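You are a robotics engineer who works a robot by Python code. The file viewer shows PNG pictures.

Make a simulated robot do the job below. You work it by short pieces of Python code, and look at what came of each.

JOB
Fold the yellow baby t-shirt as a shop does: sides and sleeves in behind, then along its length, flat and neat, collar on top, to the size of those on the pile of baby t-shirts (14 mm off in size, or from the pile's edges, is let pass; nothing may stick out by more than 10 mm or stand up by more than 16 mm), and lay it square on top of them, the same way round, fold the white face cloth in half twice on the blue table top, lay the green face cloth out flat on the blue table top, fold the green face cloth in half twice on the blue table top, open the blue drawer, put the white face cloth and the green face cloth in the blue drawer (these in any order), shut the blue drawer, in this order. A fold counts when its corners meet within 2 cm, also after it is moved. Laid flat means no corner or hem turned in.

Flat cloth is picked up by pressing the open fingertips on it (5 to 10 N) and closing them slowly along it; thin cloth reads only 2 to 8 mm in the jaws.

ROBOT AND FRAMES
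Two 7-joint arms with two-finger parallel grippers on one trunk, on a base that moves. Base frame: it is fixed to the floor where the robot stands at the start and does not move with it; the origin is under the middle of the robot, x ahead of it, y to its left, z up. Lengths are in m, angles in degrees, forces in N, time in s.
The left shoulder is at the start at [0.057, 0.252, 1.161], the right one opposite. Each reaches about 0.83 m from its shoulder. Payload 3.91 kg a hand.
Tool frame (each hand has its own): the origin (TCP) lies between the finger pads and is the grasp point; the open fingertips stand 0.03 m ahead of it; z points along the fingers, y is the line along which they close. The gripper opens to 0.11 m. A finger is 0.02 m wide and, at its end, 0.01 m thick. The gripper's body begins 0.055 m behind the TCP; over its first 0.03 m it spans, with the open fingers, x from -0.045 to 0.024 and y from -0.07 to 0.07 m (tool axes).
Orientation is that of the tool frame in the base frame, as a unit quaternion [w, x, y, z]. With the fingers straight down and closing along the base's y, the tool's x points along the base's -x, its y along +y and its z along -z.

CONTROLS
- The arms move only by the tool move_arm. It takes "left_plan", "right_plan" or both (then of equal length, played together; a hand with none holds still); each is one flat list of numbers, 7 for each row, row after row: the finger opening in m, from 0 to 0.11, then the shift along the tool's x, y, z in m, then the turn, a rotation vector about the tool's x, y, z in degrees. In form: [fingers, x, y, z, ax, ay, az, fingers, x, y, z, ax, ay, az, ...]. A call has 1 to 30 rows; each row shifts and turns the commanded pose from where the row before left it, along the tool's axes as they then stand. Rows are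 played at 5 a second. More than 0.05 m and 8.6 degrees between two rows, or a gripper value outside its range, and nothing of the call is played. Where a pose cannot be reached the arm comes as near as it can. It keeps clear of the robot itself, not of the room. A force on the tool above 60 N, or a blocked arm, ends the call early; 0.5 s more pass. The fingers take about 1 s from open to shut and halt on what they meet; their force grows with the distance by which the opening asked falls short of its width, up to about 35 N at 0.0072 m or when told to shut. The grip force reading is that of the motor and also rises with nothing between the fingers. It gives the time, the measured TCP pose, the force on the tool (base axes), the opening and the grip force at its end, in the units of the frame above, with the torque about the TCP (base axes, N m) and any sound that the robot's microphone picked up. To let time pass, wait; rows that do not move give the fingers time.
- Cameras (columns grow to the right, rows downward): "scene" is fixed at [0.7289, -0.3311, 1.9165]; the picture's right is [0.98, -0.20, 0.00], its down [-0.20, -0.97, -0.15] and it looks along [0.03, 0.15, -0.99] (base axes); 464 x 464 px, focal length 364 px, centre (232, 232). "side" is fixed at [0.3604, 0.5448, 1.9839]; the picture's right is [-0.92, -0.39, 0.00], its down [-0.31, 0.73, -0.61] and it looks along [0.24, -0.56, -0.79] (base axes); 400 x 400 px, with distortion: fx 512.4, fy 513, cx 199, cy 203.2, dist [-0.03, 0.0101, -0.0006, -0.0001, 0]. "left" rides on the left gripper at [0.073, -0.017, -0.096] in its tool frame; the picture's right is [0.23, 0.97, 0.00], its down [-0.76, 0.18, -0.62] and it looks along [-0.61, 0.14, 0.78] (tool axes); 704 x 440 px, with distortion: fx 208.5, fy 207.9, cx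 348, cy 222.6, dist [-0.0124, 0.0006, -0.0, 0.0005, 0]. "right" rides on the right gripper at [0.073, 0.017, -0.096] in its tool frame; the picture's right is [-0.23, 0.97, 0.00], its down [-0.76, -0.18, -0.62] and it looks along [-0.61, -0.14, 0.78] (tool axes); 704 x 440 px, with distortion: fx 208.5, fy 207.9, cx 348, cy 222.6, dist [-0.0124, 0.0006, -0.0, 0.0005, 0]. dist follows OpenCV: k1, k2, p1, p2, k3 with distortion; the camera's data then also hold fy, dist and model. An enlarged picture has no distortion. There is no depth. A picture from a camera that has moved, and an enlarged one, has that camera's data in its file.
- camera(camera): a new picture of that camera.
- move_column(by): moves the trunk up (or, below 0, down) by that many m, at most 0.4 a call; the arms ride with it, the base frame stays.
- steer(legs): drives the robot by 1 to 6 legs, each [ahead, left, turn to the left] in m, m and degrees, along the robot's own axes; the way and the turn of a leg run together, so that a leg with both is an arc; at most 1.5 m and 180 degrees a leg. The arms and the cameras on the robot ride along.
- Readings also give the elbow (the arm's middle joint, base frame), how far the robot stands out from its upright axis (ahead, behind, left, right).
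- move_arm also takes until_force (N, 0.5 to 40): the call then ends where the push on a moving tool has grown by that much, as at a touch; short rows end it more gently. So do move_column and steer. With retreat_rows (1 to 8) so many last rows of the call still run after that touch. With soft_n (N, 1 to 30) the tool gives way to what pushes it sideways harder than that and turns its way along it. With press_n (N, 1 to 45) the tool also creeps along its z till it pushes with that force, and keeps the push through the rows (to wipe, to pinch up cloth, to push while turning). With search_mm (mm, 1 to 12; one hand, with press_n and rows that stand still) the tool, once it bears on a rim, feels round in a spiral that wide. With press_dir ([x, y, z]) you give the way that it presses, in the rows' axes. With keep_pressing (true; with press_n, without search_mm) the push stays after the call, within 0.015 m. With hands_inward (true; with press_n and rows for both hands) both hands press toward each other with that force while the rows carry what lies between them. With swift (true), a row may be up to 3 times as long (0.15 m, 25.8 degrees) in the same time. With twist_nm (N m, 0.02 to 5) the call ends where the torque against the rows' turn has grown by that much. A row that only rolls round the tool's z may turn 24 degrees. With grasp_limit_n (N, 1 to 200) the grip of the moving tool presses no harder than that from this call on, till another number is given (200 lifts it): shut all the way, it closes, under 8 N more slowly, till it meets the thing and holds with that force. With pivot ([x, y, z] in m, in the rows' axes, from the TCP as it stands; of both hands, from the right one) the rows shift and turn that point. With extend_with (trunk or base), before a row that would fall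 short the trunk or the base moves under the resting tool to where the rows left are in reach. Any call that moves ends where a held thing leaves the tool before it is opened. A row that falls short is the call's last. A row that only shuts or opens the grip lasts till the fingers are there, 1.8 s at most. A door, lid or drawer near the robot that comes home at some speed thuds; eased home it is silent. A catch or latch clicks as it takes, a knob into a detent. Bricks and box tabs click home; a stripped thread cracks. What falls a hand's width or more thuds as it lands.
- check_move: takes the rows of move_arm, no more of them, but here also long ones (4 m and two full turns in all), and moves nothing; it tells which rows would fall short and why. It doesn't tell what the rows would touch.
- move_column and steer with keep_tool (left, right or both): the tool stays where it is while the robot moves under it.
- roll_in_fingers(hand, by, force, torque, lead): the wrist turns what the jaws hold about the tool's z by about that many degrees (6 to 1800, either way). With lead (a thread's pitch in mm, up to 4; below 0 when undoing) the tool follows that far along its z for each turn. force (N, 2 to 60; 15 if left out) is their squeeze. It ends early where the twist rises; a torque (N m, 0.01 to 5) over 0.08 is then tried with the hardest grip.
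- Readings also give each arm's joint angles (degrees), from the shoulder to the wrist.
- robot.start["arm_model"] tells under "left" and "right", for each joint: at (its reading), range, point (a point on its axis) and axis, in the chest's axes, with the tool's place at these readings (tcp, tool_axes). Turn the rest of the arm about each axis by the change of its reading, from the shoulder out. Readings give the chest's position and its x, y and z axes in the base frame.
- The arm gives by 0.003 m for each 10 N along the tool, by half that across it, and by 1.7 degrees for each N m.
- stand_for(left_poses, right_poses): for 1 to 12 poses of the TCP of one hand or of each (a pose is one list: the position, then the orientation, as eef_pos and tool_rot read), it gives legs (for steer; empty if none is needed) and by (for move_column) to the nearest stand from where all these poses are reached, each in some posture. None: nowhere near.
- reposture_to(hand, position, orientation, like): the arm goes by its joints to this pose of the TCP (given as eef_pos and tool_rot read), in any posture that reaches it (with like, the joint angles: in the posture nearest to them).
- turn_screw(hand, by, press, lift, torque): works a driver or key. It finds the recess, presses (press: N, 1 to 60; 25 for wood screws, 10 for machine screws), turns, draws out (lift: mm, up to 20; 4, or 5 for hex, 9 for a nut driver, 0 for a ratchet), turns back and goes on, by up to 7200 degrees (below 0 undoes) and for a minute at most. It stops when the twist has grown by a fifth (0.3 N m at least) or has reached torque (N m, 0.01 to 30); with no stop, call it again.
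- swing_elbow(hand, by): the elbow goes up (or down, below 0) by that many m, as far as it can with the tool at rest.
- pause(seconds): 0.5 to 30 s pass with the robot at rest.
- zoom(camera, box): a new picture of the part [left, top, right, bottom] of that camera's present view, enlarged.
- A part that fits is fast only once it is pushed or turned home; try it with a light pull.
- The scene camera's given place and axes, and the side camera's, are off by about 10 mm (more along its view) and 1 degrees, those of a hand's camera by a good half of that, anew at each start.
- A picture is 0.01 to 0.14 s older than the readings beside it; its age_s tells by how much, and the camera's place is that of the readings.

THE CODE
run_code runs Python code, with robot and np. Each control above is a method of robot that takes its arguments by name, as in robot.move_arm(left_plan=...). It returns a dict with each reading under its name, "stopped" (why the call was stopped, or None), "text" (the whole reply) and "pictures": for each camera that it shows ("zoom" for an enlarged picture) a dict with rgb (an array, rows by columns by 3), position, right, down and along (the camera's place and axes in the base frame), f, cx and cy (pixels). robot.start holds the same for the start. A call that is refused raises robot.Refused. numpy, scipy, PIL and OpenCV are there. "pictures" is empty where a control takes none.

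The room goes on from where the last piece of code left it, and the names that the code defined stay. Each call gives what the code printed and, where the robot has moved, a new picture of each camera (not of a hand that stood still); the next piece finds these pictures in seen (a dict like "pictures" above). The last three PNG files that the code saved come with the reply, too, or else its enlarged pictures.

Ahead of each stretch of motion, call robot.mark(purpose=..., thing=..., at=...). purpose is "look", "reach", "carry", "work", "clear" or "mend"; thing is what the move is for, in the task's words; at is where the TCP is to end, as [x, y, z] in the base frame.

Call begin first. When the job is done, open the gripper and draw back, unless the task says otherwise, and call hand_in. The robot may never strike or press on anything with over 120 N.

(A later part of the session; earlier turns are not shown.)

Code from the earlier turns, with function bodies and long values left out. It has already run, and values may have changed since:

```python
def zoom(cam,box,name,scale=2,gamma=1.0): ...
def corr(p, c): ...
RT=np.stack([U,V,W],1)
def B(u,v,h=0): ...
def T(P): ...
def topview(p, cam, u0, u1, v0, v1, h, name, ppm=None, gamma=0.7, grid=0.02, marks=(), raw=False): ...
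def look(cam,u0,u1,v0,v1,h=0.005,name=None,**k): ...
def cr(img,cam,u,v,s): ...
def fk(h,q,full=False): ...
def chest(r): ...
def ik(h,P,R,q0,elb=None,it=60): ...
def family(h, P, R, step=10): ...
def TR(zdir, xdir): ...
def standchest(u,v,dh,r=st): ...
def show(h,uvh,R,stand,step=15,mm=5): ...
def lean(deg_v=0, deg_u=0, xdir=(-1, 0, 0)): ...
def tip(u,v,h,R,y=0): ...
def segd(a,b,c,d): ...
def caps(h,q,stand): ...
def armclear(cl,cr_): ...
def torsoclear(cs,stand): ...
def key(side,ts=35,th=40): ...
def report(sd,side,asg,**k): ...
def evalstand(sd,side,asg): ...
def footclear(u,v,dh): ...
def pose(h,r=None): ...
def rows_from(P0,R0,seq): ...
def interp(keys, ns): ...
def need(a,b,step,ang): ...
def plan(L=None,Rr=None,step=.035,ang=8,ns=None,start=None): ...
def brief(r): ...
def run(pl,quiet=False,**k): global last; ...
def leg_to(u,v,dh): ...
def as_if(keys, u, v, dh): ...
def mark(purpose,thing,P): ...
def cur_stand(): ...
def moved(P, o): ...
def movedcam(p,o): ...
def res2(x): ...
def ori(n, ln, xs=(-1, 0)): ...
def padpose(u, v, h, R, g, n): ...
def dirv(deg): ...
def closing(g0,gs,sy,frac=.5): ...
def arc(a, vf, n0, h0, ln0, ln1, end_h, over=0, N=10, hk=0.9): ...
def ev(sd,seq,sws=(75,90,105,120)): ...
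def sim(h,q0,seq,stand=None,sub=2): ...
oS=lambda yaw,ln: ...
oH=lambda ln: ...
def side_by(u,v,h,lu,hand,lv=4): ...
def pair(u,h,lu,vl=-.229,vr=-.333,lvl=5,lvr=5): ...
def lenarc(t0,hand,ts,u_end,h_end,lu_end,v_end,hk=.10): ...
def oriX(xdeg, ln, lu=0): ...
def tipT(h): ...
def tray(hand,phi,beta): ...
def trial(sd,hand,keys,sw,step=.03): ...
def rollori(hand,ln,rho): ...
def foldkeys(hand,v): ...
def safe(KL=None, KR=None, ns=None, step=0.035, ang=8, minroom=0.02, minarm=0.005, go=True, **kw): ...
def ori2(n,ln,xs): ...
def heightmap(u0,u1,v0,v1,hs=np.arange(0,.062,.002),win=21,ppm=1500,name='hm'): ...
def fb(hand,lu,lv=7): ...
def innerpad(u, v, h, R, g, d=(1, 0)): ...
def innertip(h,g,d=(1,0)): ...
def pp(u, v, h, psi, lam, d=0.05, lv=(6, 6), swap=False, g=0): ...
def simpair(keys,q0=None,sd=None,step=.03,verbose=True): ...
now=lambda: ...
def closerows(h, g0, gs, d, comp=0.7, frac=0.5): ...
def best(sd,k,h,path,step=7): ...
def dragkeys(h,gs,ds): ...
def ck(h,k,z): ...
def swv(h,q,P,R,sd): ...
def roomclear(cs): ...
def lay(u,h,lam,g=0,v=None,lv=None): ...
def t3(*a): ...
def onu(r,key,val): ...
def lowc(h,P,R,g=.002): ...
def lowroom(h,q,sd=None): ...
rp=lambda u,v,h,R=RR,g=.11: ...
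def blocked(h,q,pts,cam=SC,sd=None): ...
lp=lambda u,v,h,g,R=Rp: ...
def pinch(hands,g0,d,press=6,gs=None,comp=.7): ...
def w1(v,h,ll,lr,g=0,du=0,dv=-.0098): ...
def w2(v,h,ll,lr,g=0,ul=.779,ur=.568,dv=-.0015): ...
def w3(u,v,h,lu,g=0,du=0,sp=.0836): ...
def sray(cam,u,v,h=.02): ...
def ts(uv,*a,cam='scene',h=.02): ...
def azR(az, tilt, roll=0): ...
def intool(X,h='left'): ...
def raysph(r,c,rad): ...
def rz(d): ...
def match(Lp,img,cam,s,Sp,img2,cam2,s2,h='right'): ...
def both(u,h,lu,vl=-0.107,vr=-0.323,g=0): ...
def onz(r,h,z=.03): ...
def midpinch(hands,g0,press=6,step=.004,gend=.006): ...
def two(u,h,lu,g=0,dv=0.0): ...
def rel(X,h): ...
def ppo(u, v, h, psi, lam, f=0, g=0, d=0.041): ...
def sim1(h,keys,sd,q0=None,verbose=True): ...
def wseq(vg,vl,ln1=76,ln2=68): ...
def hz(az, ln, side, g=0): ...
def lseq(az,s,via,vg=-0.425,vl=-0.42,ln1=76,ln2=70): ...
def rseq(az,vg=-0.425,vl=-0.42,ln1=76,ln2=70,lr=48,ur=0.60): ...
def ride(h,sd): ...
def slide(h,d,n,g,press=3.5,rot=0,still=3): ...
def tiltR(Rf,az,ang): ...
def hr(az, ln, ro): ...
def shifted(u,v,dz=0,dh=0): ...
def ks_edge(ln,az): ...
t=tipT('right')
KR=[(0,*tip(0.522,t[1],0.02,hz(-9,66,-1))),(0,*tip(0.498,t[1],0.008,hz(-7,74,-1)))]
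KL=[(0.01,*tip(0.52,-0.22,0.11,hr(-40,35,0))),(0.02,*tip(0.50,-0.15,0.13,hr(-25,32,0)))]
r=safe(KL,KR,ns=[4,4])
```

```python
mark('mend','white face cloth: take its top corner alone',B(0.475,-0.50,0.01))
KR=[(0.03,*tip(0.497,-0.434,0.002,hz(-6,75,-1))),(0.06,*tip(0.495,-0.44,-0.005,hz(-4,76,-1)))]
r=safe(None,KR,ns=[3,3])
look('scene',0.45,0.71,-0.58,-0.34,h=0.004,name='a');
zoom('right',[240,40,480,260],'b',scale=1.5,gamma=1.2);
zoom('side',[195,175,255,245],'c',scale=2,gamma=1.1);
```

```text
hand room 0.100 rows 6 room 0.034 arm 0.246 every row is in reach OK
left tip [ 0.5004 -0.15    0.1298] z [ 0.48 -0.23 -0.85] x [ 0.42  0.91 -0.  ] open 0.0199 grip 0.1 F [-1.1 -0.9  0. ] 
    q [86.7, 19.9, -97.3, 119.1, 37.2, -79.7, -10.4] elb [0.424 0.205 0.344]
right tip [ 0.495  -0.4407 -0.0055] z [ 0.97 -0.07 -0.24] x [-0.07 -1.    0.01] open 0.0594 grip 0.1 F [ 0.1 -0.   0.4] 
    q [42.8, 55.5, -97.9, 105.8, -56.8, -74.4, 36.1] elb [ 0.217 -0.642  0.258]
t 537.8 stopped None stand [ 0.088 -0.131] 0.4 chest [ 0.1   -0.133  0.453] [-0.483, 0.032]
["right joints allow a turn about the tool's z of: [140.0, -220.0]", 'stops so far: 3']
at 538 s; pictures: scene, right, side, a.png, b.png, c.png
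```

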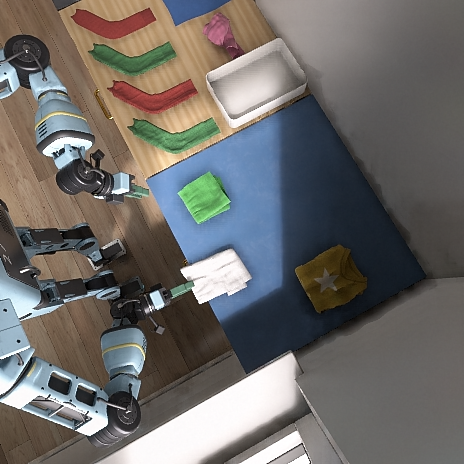

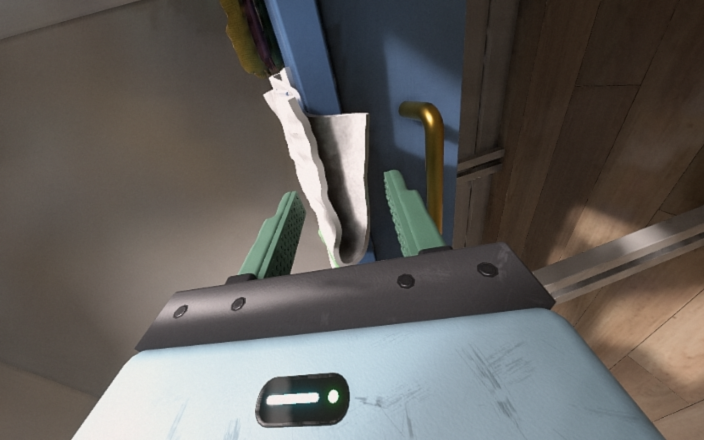

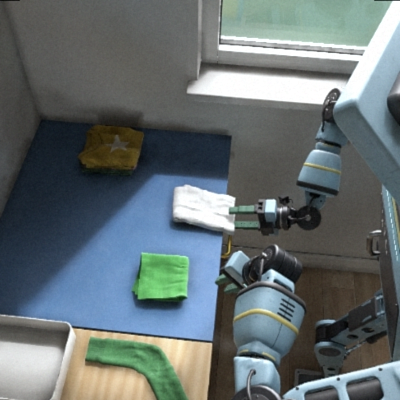

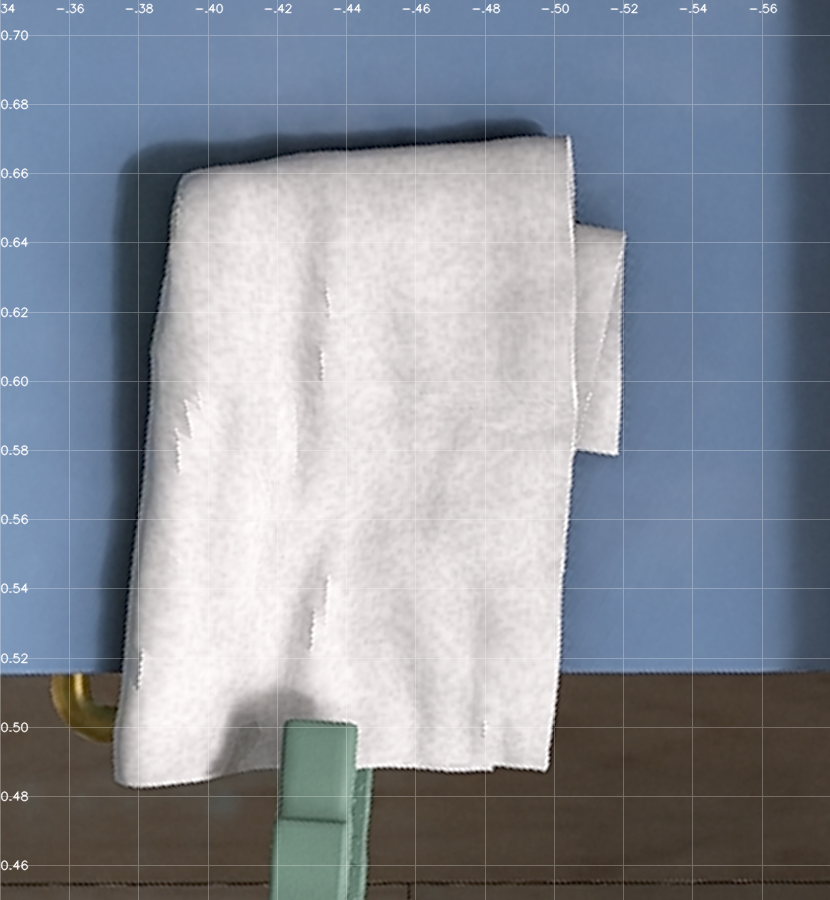

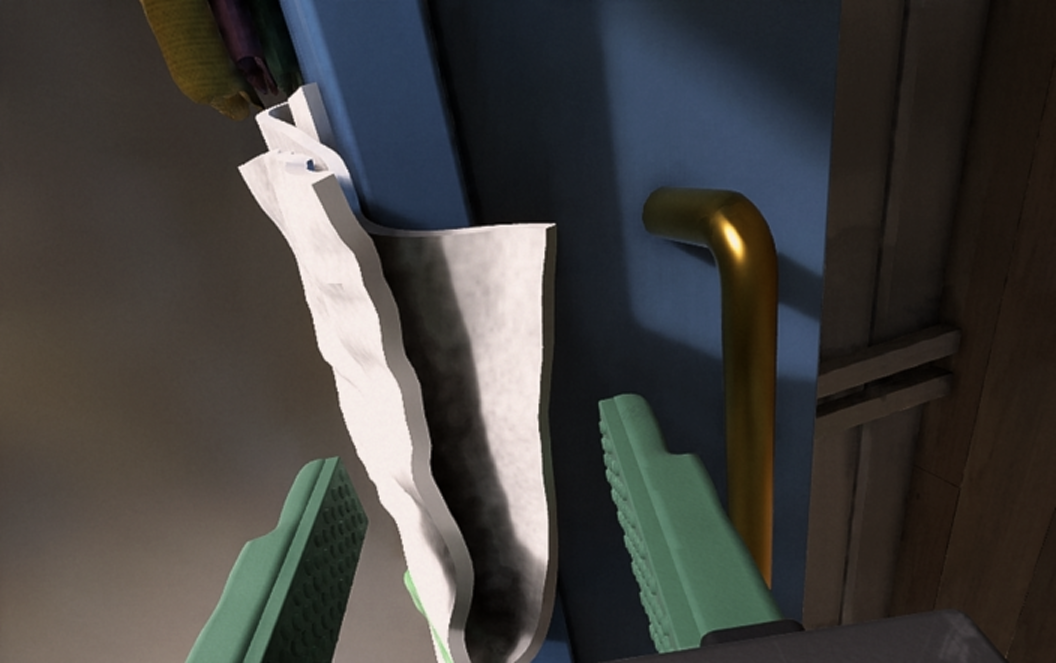

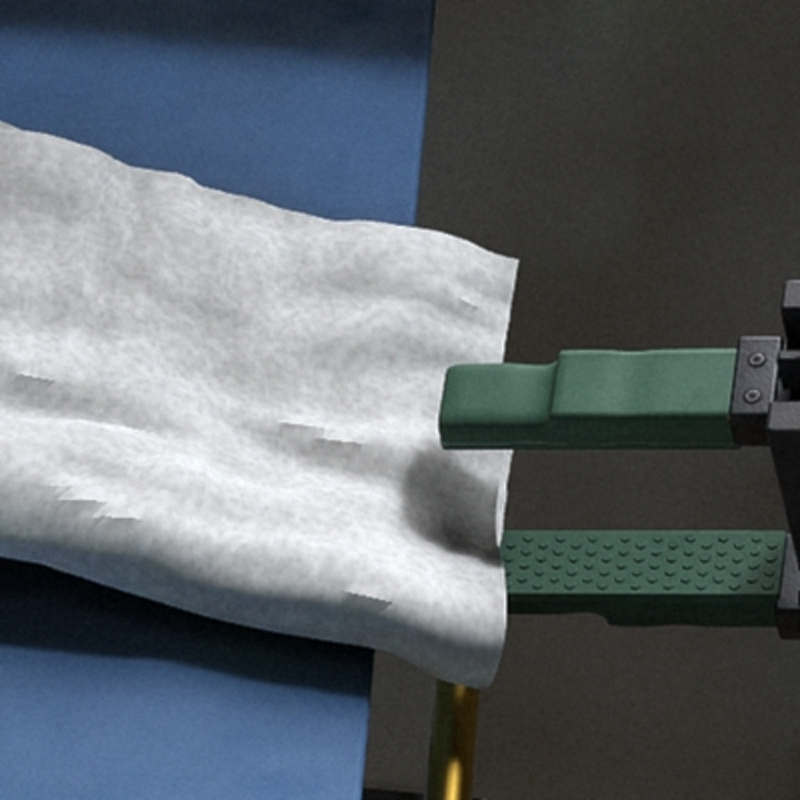

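```python
print('D',ts((0.4875,-0.498),('b','right',323,180,1.5),h=0.004))
print('D side',t3(('c','side',518,260,2),('b','right',316,183,1.5)))
print('C',ts((0.4872,-0.4822),('b','right',549,225,1.5),h=0.004))
print('C at table edge',onu(cr('b','right',368,222,1.5),'u',0.516))
print('upper finger tip',onu(sray('scene',0.502,-0.4325,0.004),'h',0.032), innertip('right',0.0594))
```

```text
D (array([ 0.4879, -0.5007,  0.0083]), array([0.0026, 0.0026]))
D side (array([ 0.4889, -0.5003,  0.0074]), array([0.0036, 0.0036]))
C (array([ 0.4844, -0.4841, -0.0281]), array([0.003, 0.003]))
C at table edge [ 0.516  -0.4937  0.002 ]
upper finger tip [ 0.5044 -0.4346  0.032 ] [ 0.5022 -0.441   0.0233]
at 538 s; pictures: none, as the robot has not moved
```

```python
R0=hz(0,77,-1)
KR=[(0.058,*tip(0.479,-0.468,-0.003,hz(-2,76,-1))),(0.04,*tip(0.479,-0.499,0.005,R0)),(0.03,*tip(0.505,-0.503,0.009,R0))]
r=safe(None,KR,ns=[3,3,3])
look('scene',0.45,0.57,-0.55,-0.43,h=0.008,name='a',grid=0.01);
zoom('right',[260,110,440,270],'b',scale=1.5,gamma=1.2);
```

```text
hand room 0.095 rows 9 room 0.034 arm 0.273 every row is in reach OK
left tip [ 0.5004 -0.15    0.1298] z [ 0.48 -0.23 -0.85] x [ 0.42  0.91 -0.  ] open 0.0199 grip 0.1 F [-1.2 -1.   0.3] 
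    q [86.5, 19.9, -97.4, 118.9, 37.1, -79.5, -10.5] elb [0.424 0.206 0.345]
right tip [ 0.5058 -0.5029  0.0096] z [ 0.97 -0.   -0.22] x [-0.   -1.   -0.01] open 0.0294 grip 0.1 F [-0.1 -0.2  0.1] 
    q [45.3, 64.7, -98.9, 103.9, -63.1, -65.2, 46.5] elb [ 0.202 -0.672  0.301]
t 540.0 stopped None stand [ 0.088 -0.131] 0.4 chest [ 0.099 -0.133  0.454] [-0.483, 0.032]
["right joints allow a turn about the tool's z of: [130.0, -230.0]", 'stops so far: 3']
at 540 s; pictures: scene, right, side, a.png, b.png
```

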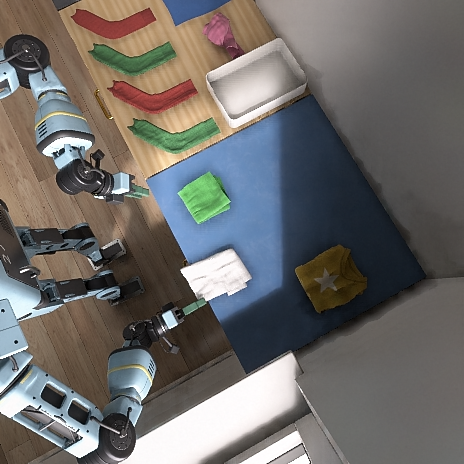

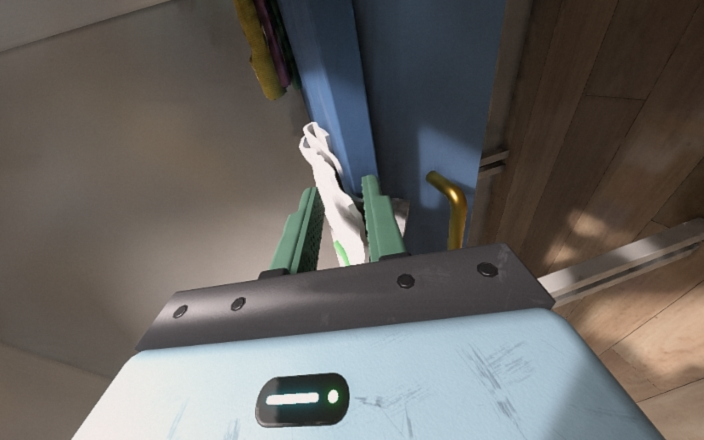

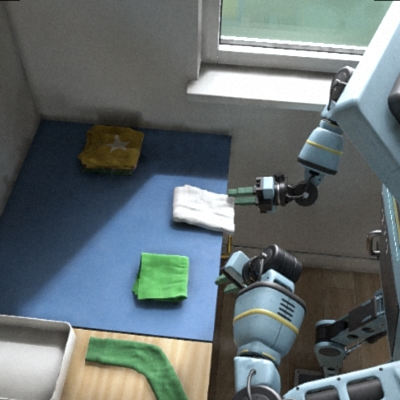

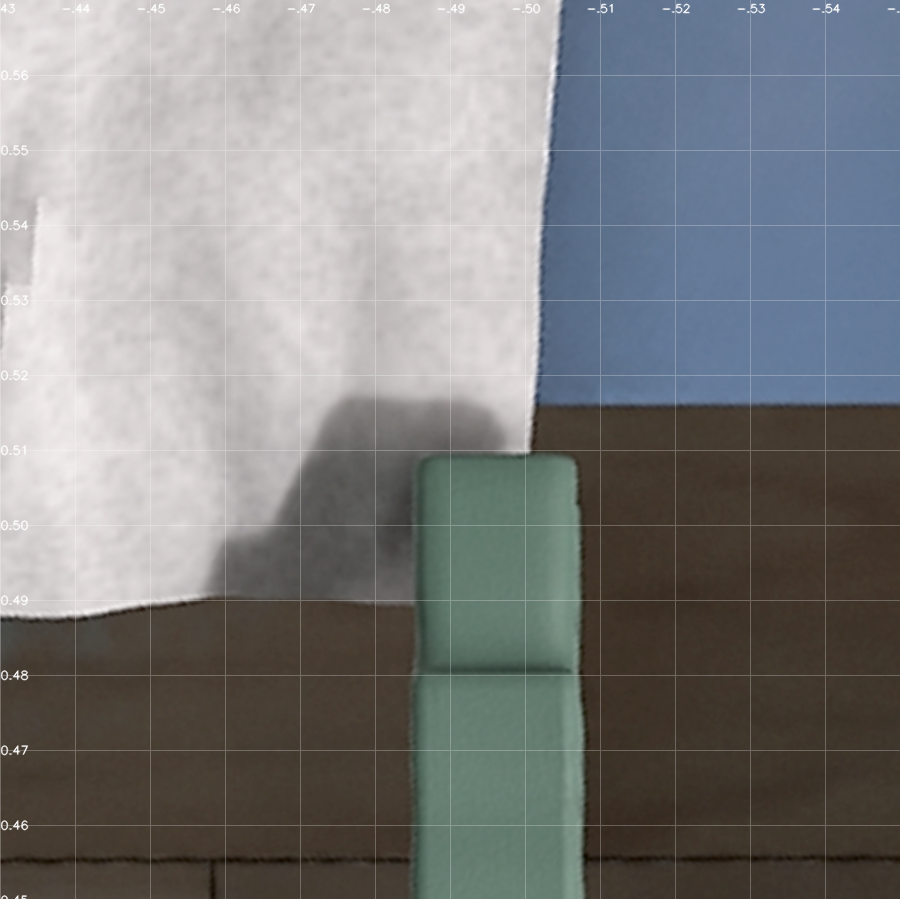

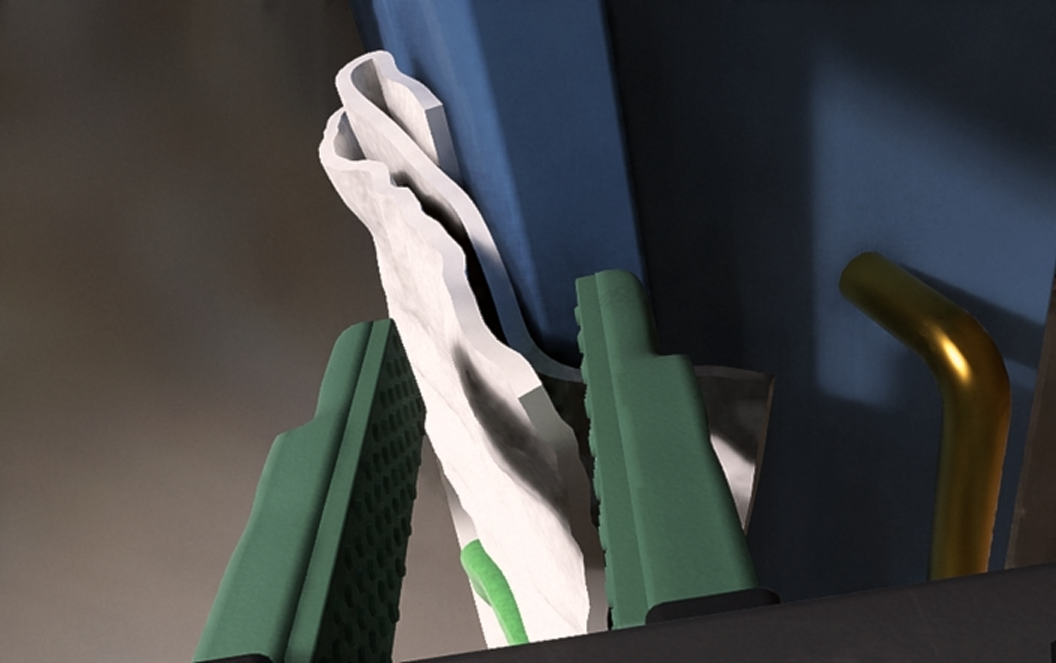

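```python
mark('mend','white face cloth: square its top sheet',B(0.455,-0.478,0.017))
KR=[(0.012,*tip(0.505,-0.502,0.008,R0)),(0,*tip(0.505,-0.502,0.008,R0))]
r=safe(None,KR,ns=[3,3])
if 0.002<r['right_gripper_opening']<0.0045 if 'right_gripper_opening' in r else True:
    KR=[(0,*tip(0.494,-0.494,0.009,hz(-5,79,-1))),(0,*tip(0.482,-0.477,0.008,hz(-10,80,-1)))]
    r=safe(None,KR,ns=[4,5])
look('scene',0.45,0.71,-0.58,-0.34,h=0.006,name='a');
zoom('right',[260,110,440,270],'b',scale=1.5,gamma=1.2);
zoom('side',[165,170,255,250],'c',scale=2,gamma=1.1);
```

```text
hand room 0.094 rows 6 room 0.045 arm 0.308 every row is in reach OK
left tip [ 0.5004 -0.15    0.1297] z [ 0.48 -0.23 -0.85] x [ 0.42  0.91 -0.  ] open 0.0199 grip 0.0 F [-1.2 -1.   0. ] 
    q [86.5, 19.9, -97.4, 118.9, 37.1, -79.5, -10.5] elb [0.424 0.206 0.345]
right tip [ 0.5046 -0.5016  0.0083] z [ 0.97 -0.   -0.22] x [ 0.   -1.    0.01] open 0.0028 grip 34.7 F [ 0.3 -0.2  0.4] 
    q [45.0, 64.3, -98.9, 103.7, -63.2, -65.7, 45.9] elb [ 0.203 -0.671  0.299]
t 541.8 stopped None stand [ 0.088 -0.131] 0.4 chest [ 0.099 -0.133  0.454] [-0.483, 0.032]
["right joints allow a turn about the tool's z of: [130.0, -230.0]", 'stops so far: 3']
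hand room 0.098 rows 9 room 0.032 arm 0.289 every row is in reach OK
left tip [ 0.5005 -0.1501  0.1298] z [ 0.48 -0.23 -0.85] x [ 0.42  0.91 -0.  ] open 0.0199 grip 0.1 F [-1.1 -0.7  0.2] 
    q [86.6, 19.9, -97.4, 119.0, 37.1, -79.6, -10.4] elb [0.424 0.205 0.345]
right tip [ 0.482  -0.4775  0.0072] z [ 0.97 -0.17 -0.17] x [-0.17 -0.98  0.  ] open 0.0028 grip 34.8 F [ 0.4 -0.   0.2] 
    q [41.2, 57.4, -98.2, 106.0, -58.0, -81.6, 39.5] elb [ 0.208 -0.649  0.264]
t 544.1 stopped None stand [ 0.088 -0.131] 0.4 chest [ 0.1   -0.133  0.454] [-0.483, 0.032]
["right joints allow a turn about the tool's z of: [140.0, -230.0]", 'stops so far: 3']
at 544 s; pictures: scene, right, side, a.png, b.png, c.png
```

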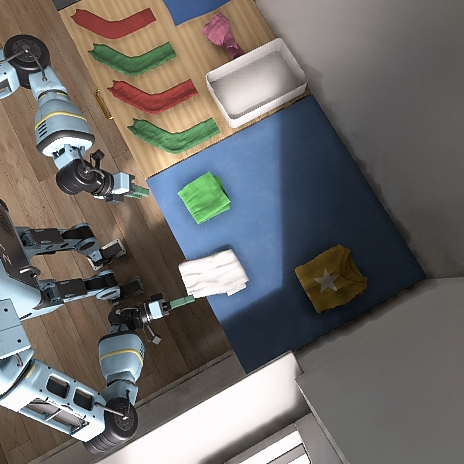

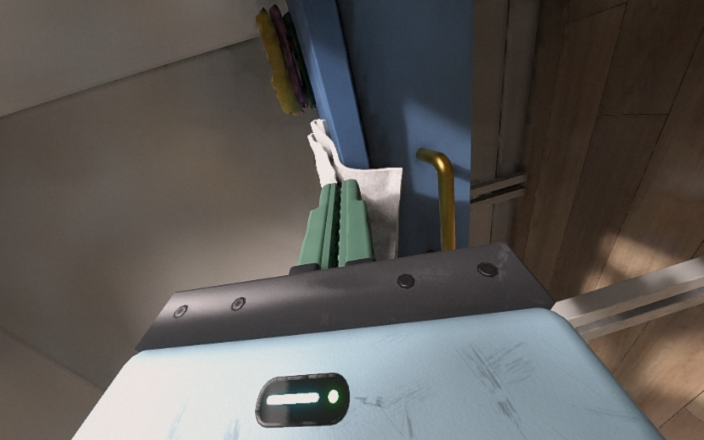

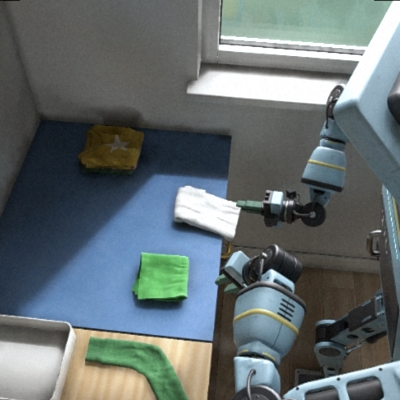

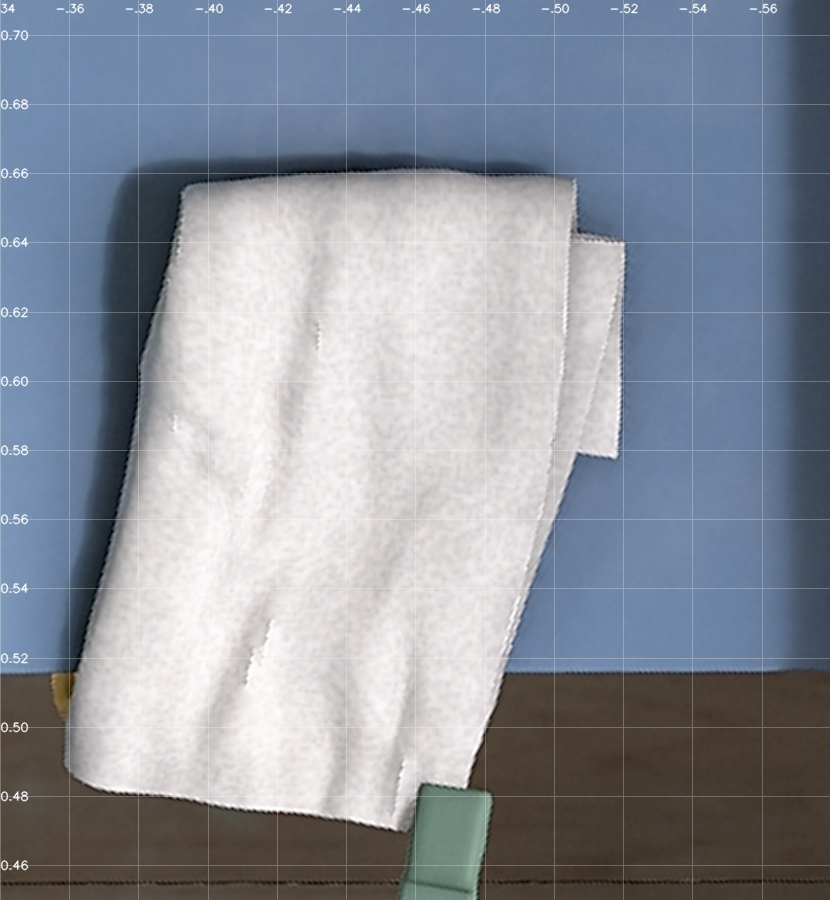

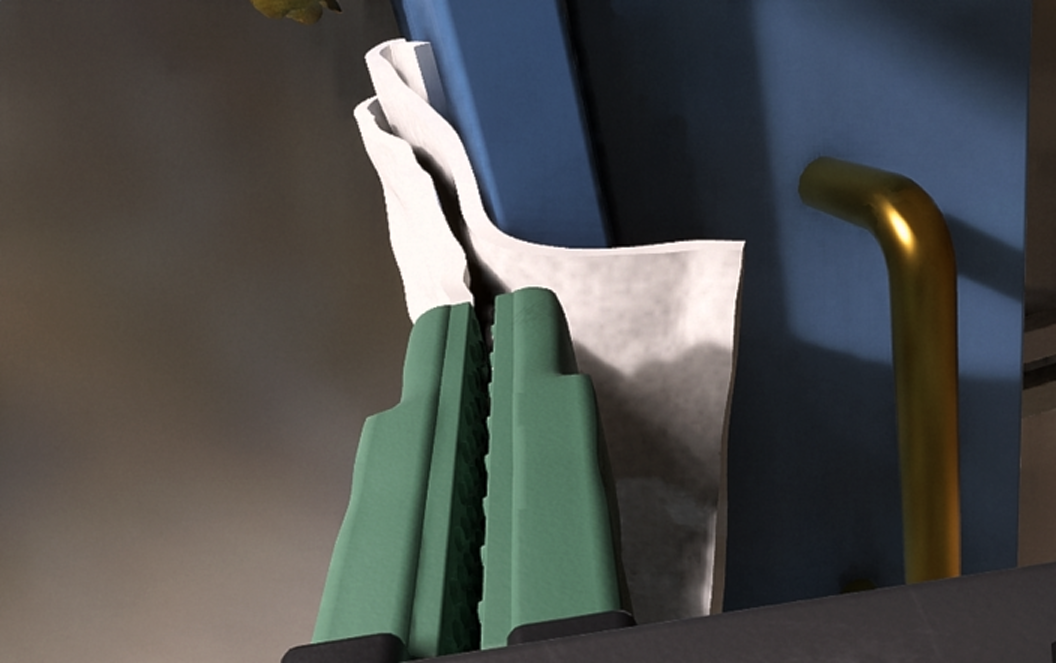

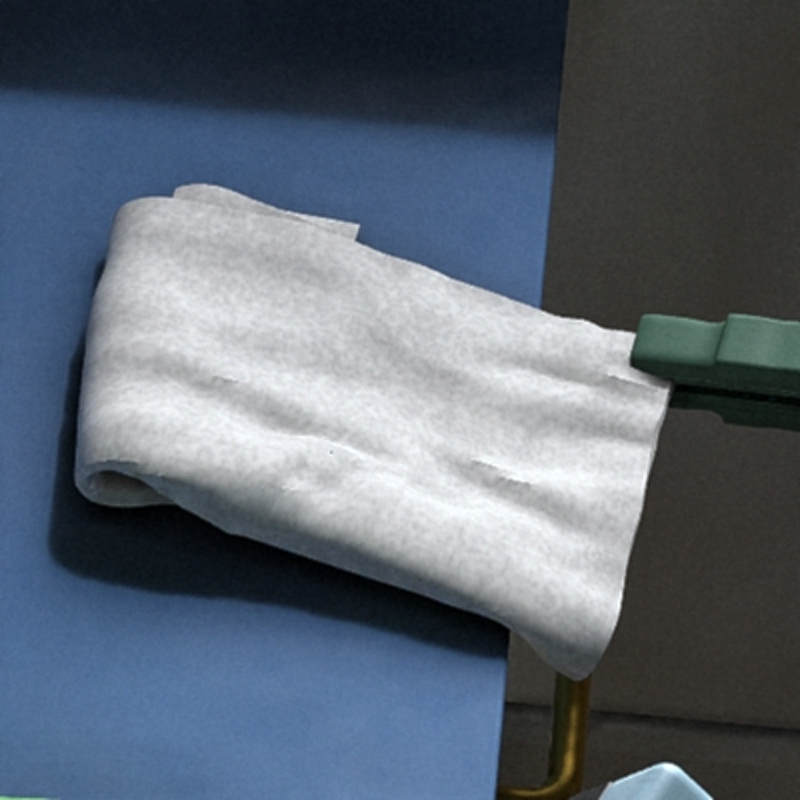

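```python
e0=onu(cr('b','right',497,222,1.5),'u',0.516);print('C at edge',e0)
pts=[(497,222),(520,239),(570,246),(640,247),(700,241),(744,241)]
for sl in (0.25,0.30):
    Ps=[e0]
    for p in pts[1:]:
        o,d=cr('b','right',*p,1.5);o_=T(o);d_=RT.T@d
        ts_=np.linspace(0.08,0.22,3000);X=o_+np.outer(ts_,d_/np.linalg.norm(d_))
        prev=Ps[-1];ds=np.linalg.norm(X-prev,axis=1)
        err=(X[:,1]-prev[1])-sl*ds
        ok=np.where(np.diff(np.sign(err))!=0)[0]
        i=ok[np.argmin(ds[ok])] if len(ok) else np.argmin(abs(err))
        Ps.append(X[i])
    Ps=np.array(Ps);print(Ps.round(4),np.linalg.norm(np.diff(Ps,axis=0),axis=1).sum())
zoom('right',[310,150,380,230],'a',scale=1.5,gamma=0.7);
```

```text
C at edge [ 0.516  -0.4909  0.0003]
[[ 0.516  -0.4909  0.0003]
 [ 0.5068 -0.4884 -0.0025]
 [ 0.5012 -0.4859 -0.0107]
 [ 0.4989 -0.4826 -0.0231]
 [ 0.5039 -0.4791 -0.0358]
 [ 0.5028 -0.477  -0.044 ]] 0.055785968063075383
[[ 0.516  -0.4909  0.0003]
 [ 0.5079 -0.4882 -0.0026]
 [ 0.5038 -0.4852 -0.0111]
 [ 0.5045 -0.4811 -0.0243]
 [ 0.5209 -0.4742 -0.0408]
 [ 0.5224 -0.4711 -0.0507]] 0.06753439818157146
at 544 s; pictures: a.png
```

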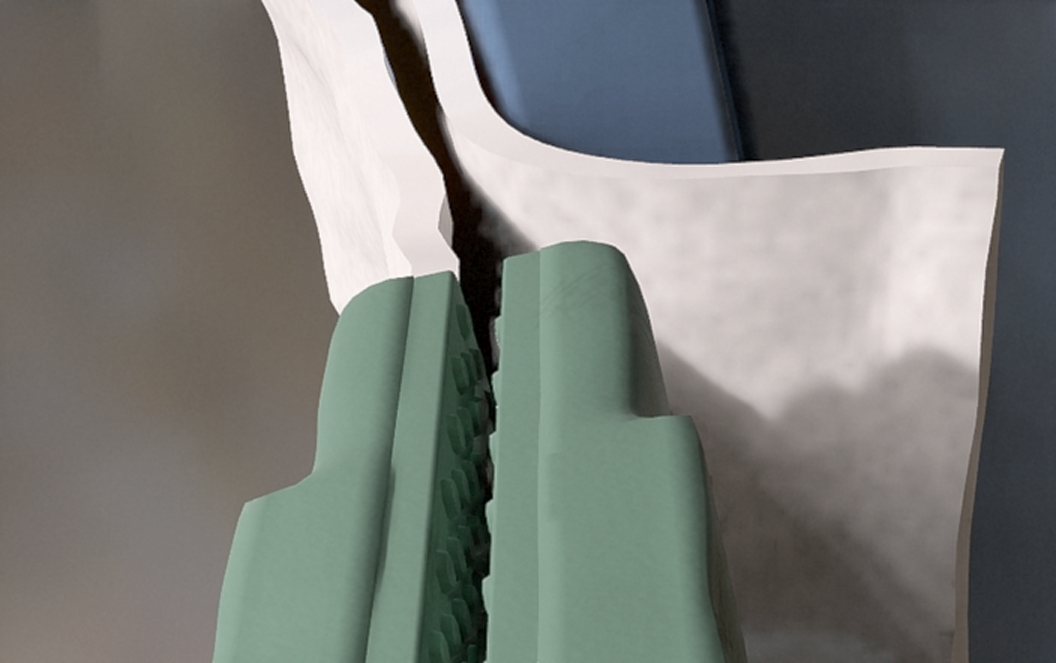

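```python
mark('reach','white face cloth: middle of its end',B(0.445,-0.42,-0.01))
R1=hz(-10,84,-1)
KR=[(0.03,*tip(0.482,-0.4775,-0.002,hz(-10,81,-1))),(0.06,*tip(0.477,-0.476,-0.014,hz(-10,83,-1))),(0.07,*tip(0.466,-0.448,-0.016,R1)),(0.07,*tip(0.468,-0.418,-0.016,R1))]
r=safe(None,KR,ns=[3,3,3,3])
look('scene',0.45,0.71,-0.58,-0.34,h=0.0,name='a');
zoom('right',[260,60,480,260],'b',scale=1.5,gamma=1.0);
zoom('side',[195,175,255,255],'c',scale=2,gamma=1.0);
```

```text
hand room 0.114 rows 12 room 0.032 arm 0.252 every row is in reach OK
left tip [ 0.5004 -0.15    0.1297] z [ 0.48 -0.23 -0.85] x [ 0.42  0.91 -0.  ] open 0.0199 grip 0.1 F [-1.2 -0.7  0.1] 
    q [86.6, 19.9, -97.4, 119.0, 37.1, -79.6, -10.4] elb [0.424 0.205 0.345]
right tip [ 0.4677 -0.4174 -0.0155] z [ 0.98 -0.17 -0.11] x [-0.17 -0.98 -0.  ] open 0.0703 grip 0.0 F [ 0.1 -0.1  0.1] 
    q [37.7, 46.3, -98.6, 99.3, -62.2, -88.9, 37.3] elb [ 0.214 -0.605  0.215]
t 546.9 stopped None stand [ 0.088 -0.131] 0.4 chest [ 0.1   -0.133  0.453] [-0.483, 0.032]
["right joints allow a turn about the tool's z of: [140.0, -230.0]", 'stops so far: 3']
at 547 s; pictures: scene, right, side, a.png, b.png, c.png
```

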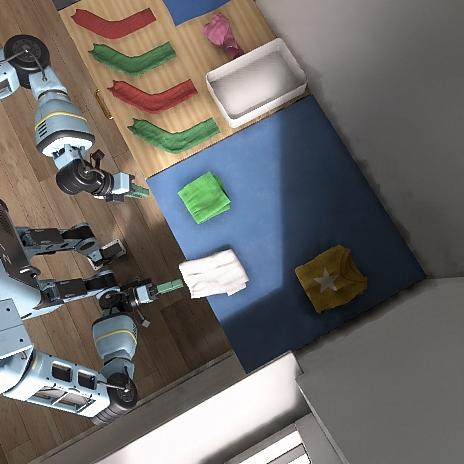

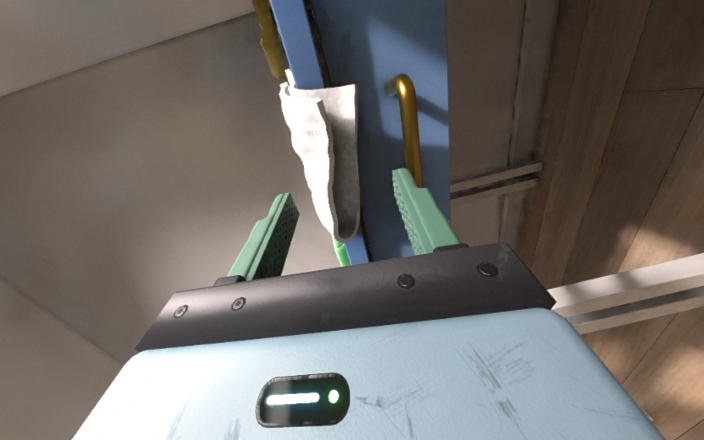

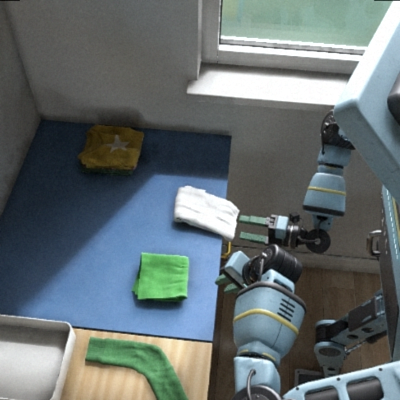

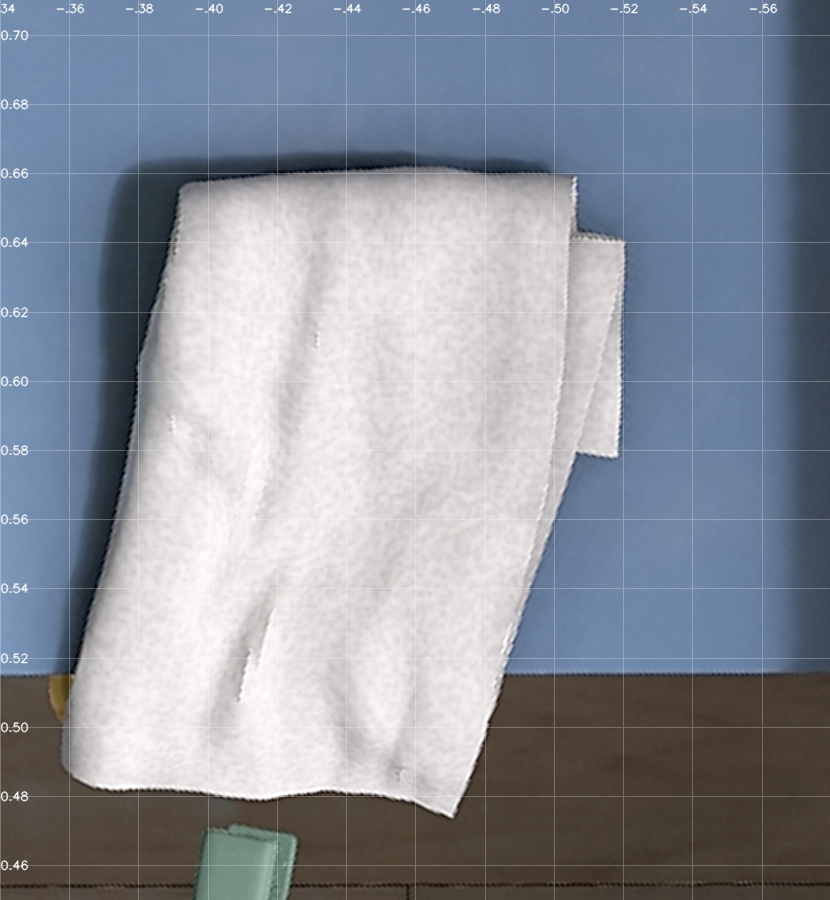

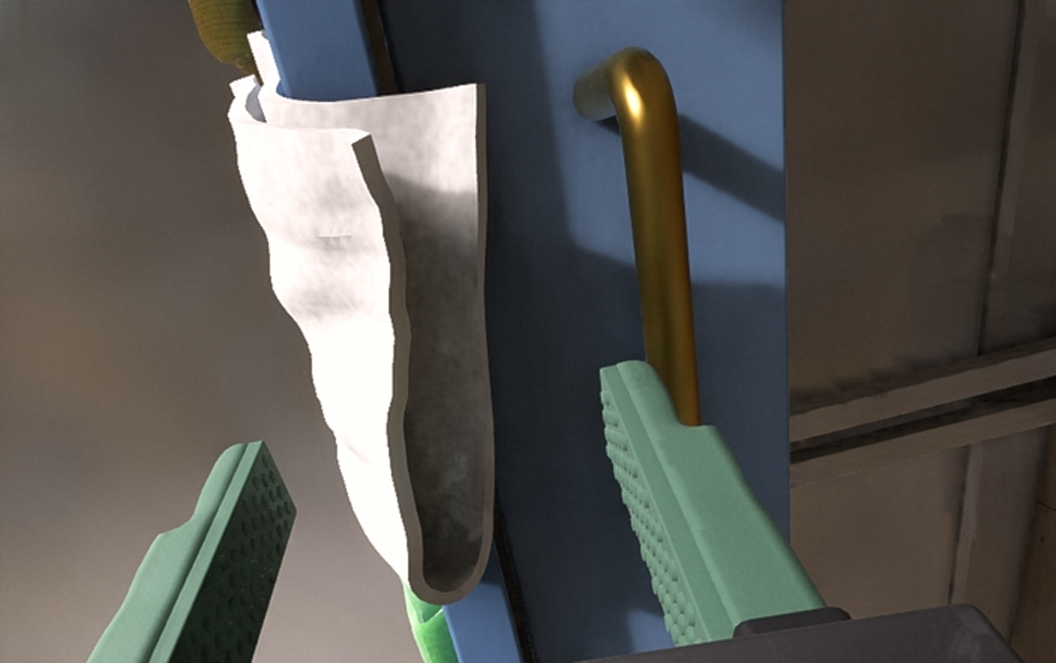

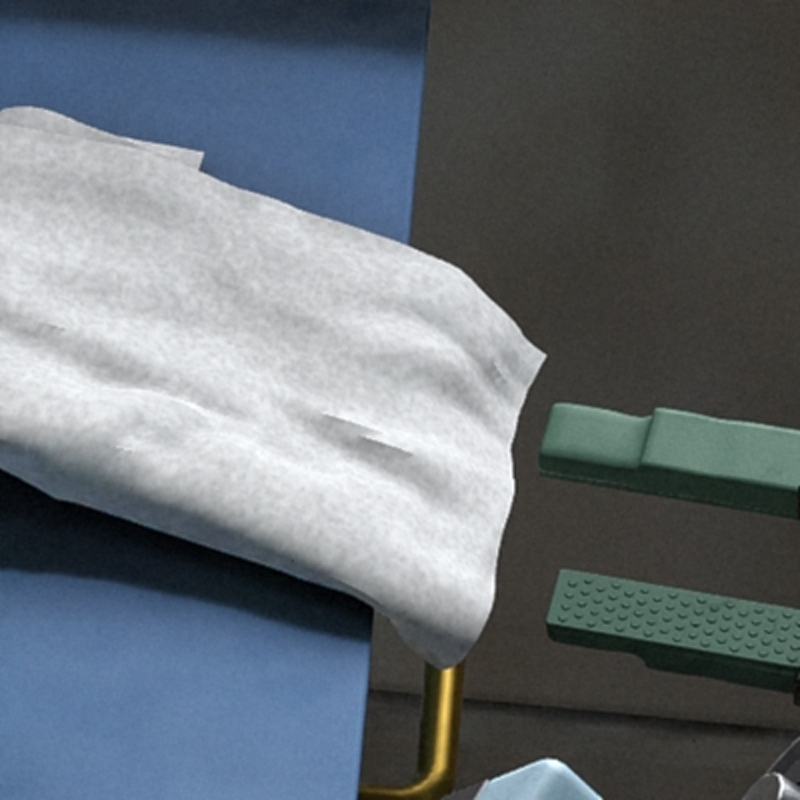

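```python
for p in [(482,86),(482,200),(484,300),(489,400),(490,480),(485,550),(445,598)]:
    r_=cr('b','right',*p,1.5);print(p,[tuple(onu(r_,'u',u)) for u in (0.482,0.49,0.498)])
print()
for p in [(362,138),(388,210),(398,300),(398,400),(402,480),(415,560)]:
    r_=cr('b','right',*p,1.5);print(p,[tuple(onu(r_,'u',u)) for u in (0.475,0.481)])
```

```text
(482, 86) [(np.float64(0.482), np.float64(-0.4791), np.float64(-0.04)), (np.float64(0.49), np.float64(-0.4799), np.float64(-0.0411)), (np.float64(0.498), np.float64(-0.4806), np.float64(-0.0421))]
(482, 200) [(np.float64(0.482), np.float64(-0.4603), np.float64(-0.0358)), (np.float64(0.49), np.float64(-0.46), np.float64(-0.0366)), (np.float64(0.498), np.float64(-0.4598), np.float64(-0.0374))]
(484, 300) [(np.float64(0.482), np.float64(-0.4414), np.float64(-0.032)), (np.float64(0.49), np.float64(-0.4402), np.float64(-0.0326)), (np.float64(0.498), np.float64(-0.4389), np.float64(-0.0332))]
(489, 400) [(np.float64(0.482), np.float64(-0.4198), np.float64(-0.0284)), (np.float64(0.49), np.float64(-0.4174), np.float64(-0.0288)), (np.float64(0.498), np.float64(-0.415), np.float64(-0.0292))]
(490, 480) [(np.float64(0.482), np.float64(-0.4005), np.float64(-0.0244)), (np.float64(0.49), np.float64(-0.3971), np.float64(-0.0246)), (np.float64(0.498), np.float64(-0.3937), np.float64(-0.0248))]
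(485, 550) [(np.float64(0.482), np.float64(-0.382), np.float64(-0.019)), (np.float64(0.49), np.float64(-0.3777), np.float64(-0.019)), (np.float64(0.498), np.float64(-0.3733), np.float64(-0.0189))]
(445, 598) [(np.float64(0.482), np.float64(-0.3709), np.float64(-0.0057)), (np.float64(0.49), np.float64(-0.366), np.float64(-0.0049)), (np.float64(0.498), np.float64(-0.3611), np.float64(-0.0042))]

(362, 138) [(np.float64(0.475), np.float64(-0.4757), np.float64(-0.0158)), (np.float64(0.481), np.float64(-0.4762), np.float64(-0.0156))]
(388, 210) [(np.float64(0.475), np.float64(-0.4631), np.float64(-0.0171)), (np.float64(0.481), np.float64(-0.463), np.float64(-0.0169))]
(398, 300) [(np.float64(0.475), np.float64(-0.4468), np.float64(-0.0144)), (np.float64(0.481), np.float64(-0.4461), np.float64(-0.0142))]
(398, 400) [(np.float64(0.475), np.float64(-0.4269), np.float64(-0.0088)), (np.float64(0.481), np.float64(-0.4254), np.float64(-0.0083))]
(402, 480) [(np.float64(0.475), np.float64(-0.4088), np.float64(-0.0046)), (np.float64(0.481), np.float64(-0.4065), np.float64(-0.0039))]
(415, 560) [(np.float64(0.475), np.float64(-0.3878), np.float64(-0.002)), (np.float64(0.481), np.float64(-0.3846), np.float64(-0.0012))]
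at 547 s; pictures: none, as the robot has not moved
```

```python
lp=lambda u,v,h,g,R=R1: padpose(u,v,h,R,g,(1,0))
KR=[lp(0.49,-0.420,-0.040,0.062),lp(0.509,-0.423,-0.036,0.056),lp(0.505,-0.4225,-0.027,0.047),lp(0.498,-0.4215,-0.016,0.036),lp(0.494,-0.421,-0.006,0.025),lp(0.4925,-0.4205,0.0,0.016)]
r=safe(None,KR,ns=[2,2,2,2,2,3])
look('scene',0.45,0.60,-0.50,-0.35,h=0.004,name='a',grid=0.01);
zoom('right',[260,60,440,260],'b',scale=1.5,gamma=1.0);
zoom('side',[205,185,255,245],'c',scale=2,gamma=1.0);
```

```text
hand room 0.084 rows 13 room 0.044 arm 0.236 every row is in reach OK
left tip [ 0.5004 -0.15    0.1298] z [ 0.48 -0.23 -0.85] x [ 0.42  0.91 -0.  ] open 0.0199 grip 0.0 F [-1.2 -0.9 -0.2] 
    q [86.7, 19.9, -97.3, 119.1, 37.2, -79.7, -10.4] elb [0.424 0.205 0.344]
right tip [ 0.4939 -0.4215  0.0083] z [ 0.98 -0.17 -0.1 ] x [-0.17 -0.98 -0.  ] open 0.0165 grip 0.1 F [ 0.2 -0.2  0.2] 
    q [41.0, 48.6, -97.4, 102.9, -59.5, -86.7, 34.8] elb [ 0.225 -0.614  0.229]
t 549.8 stopped None stand [ 0.088 -0.131] 0.4 chest [ 0.1   -0.133  0.453] [-0.483, 0.032]
["right joints allow a turn about the tool's z of: [140.0, -230.0]", 'stops so far: 3']
at 550 s; pictures: scene, right, side, a.png, b.png, c.png
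```

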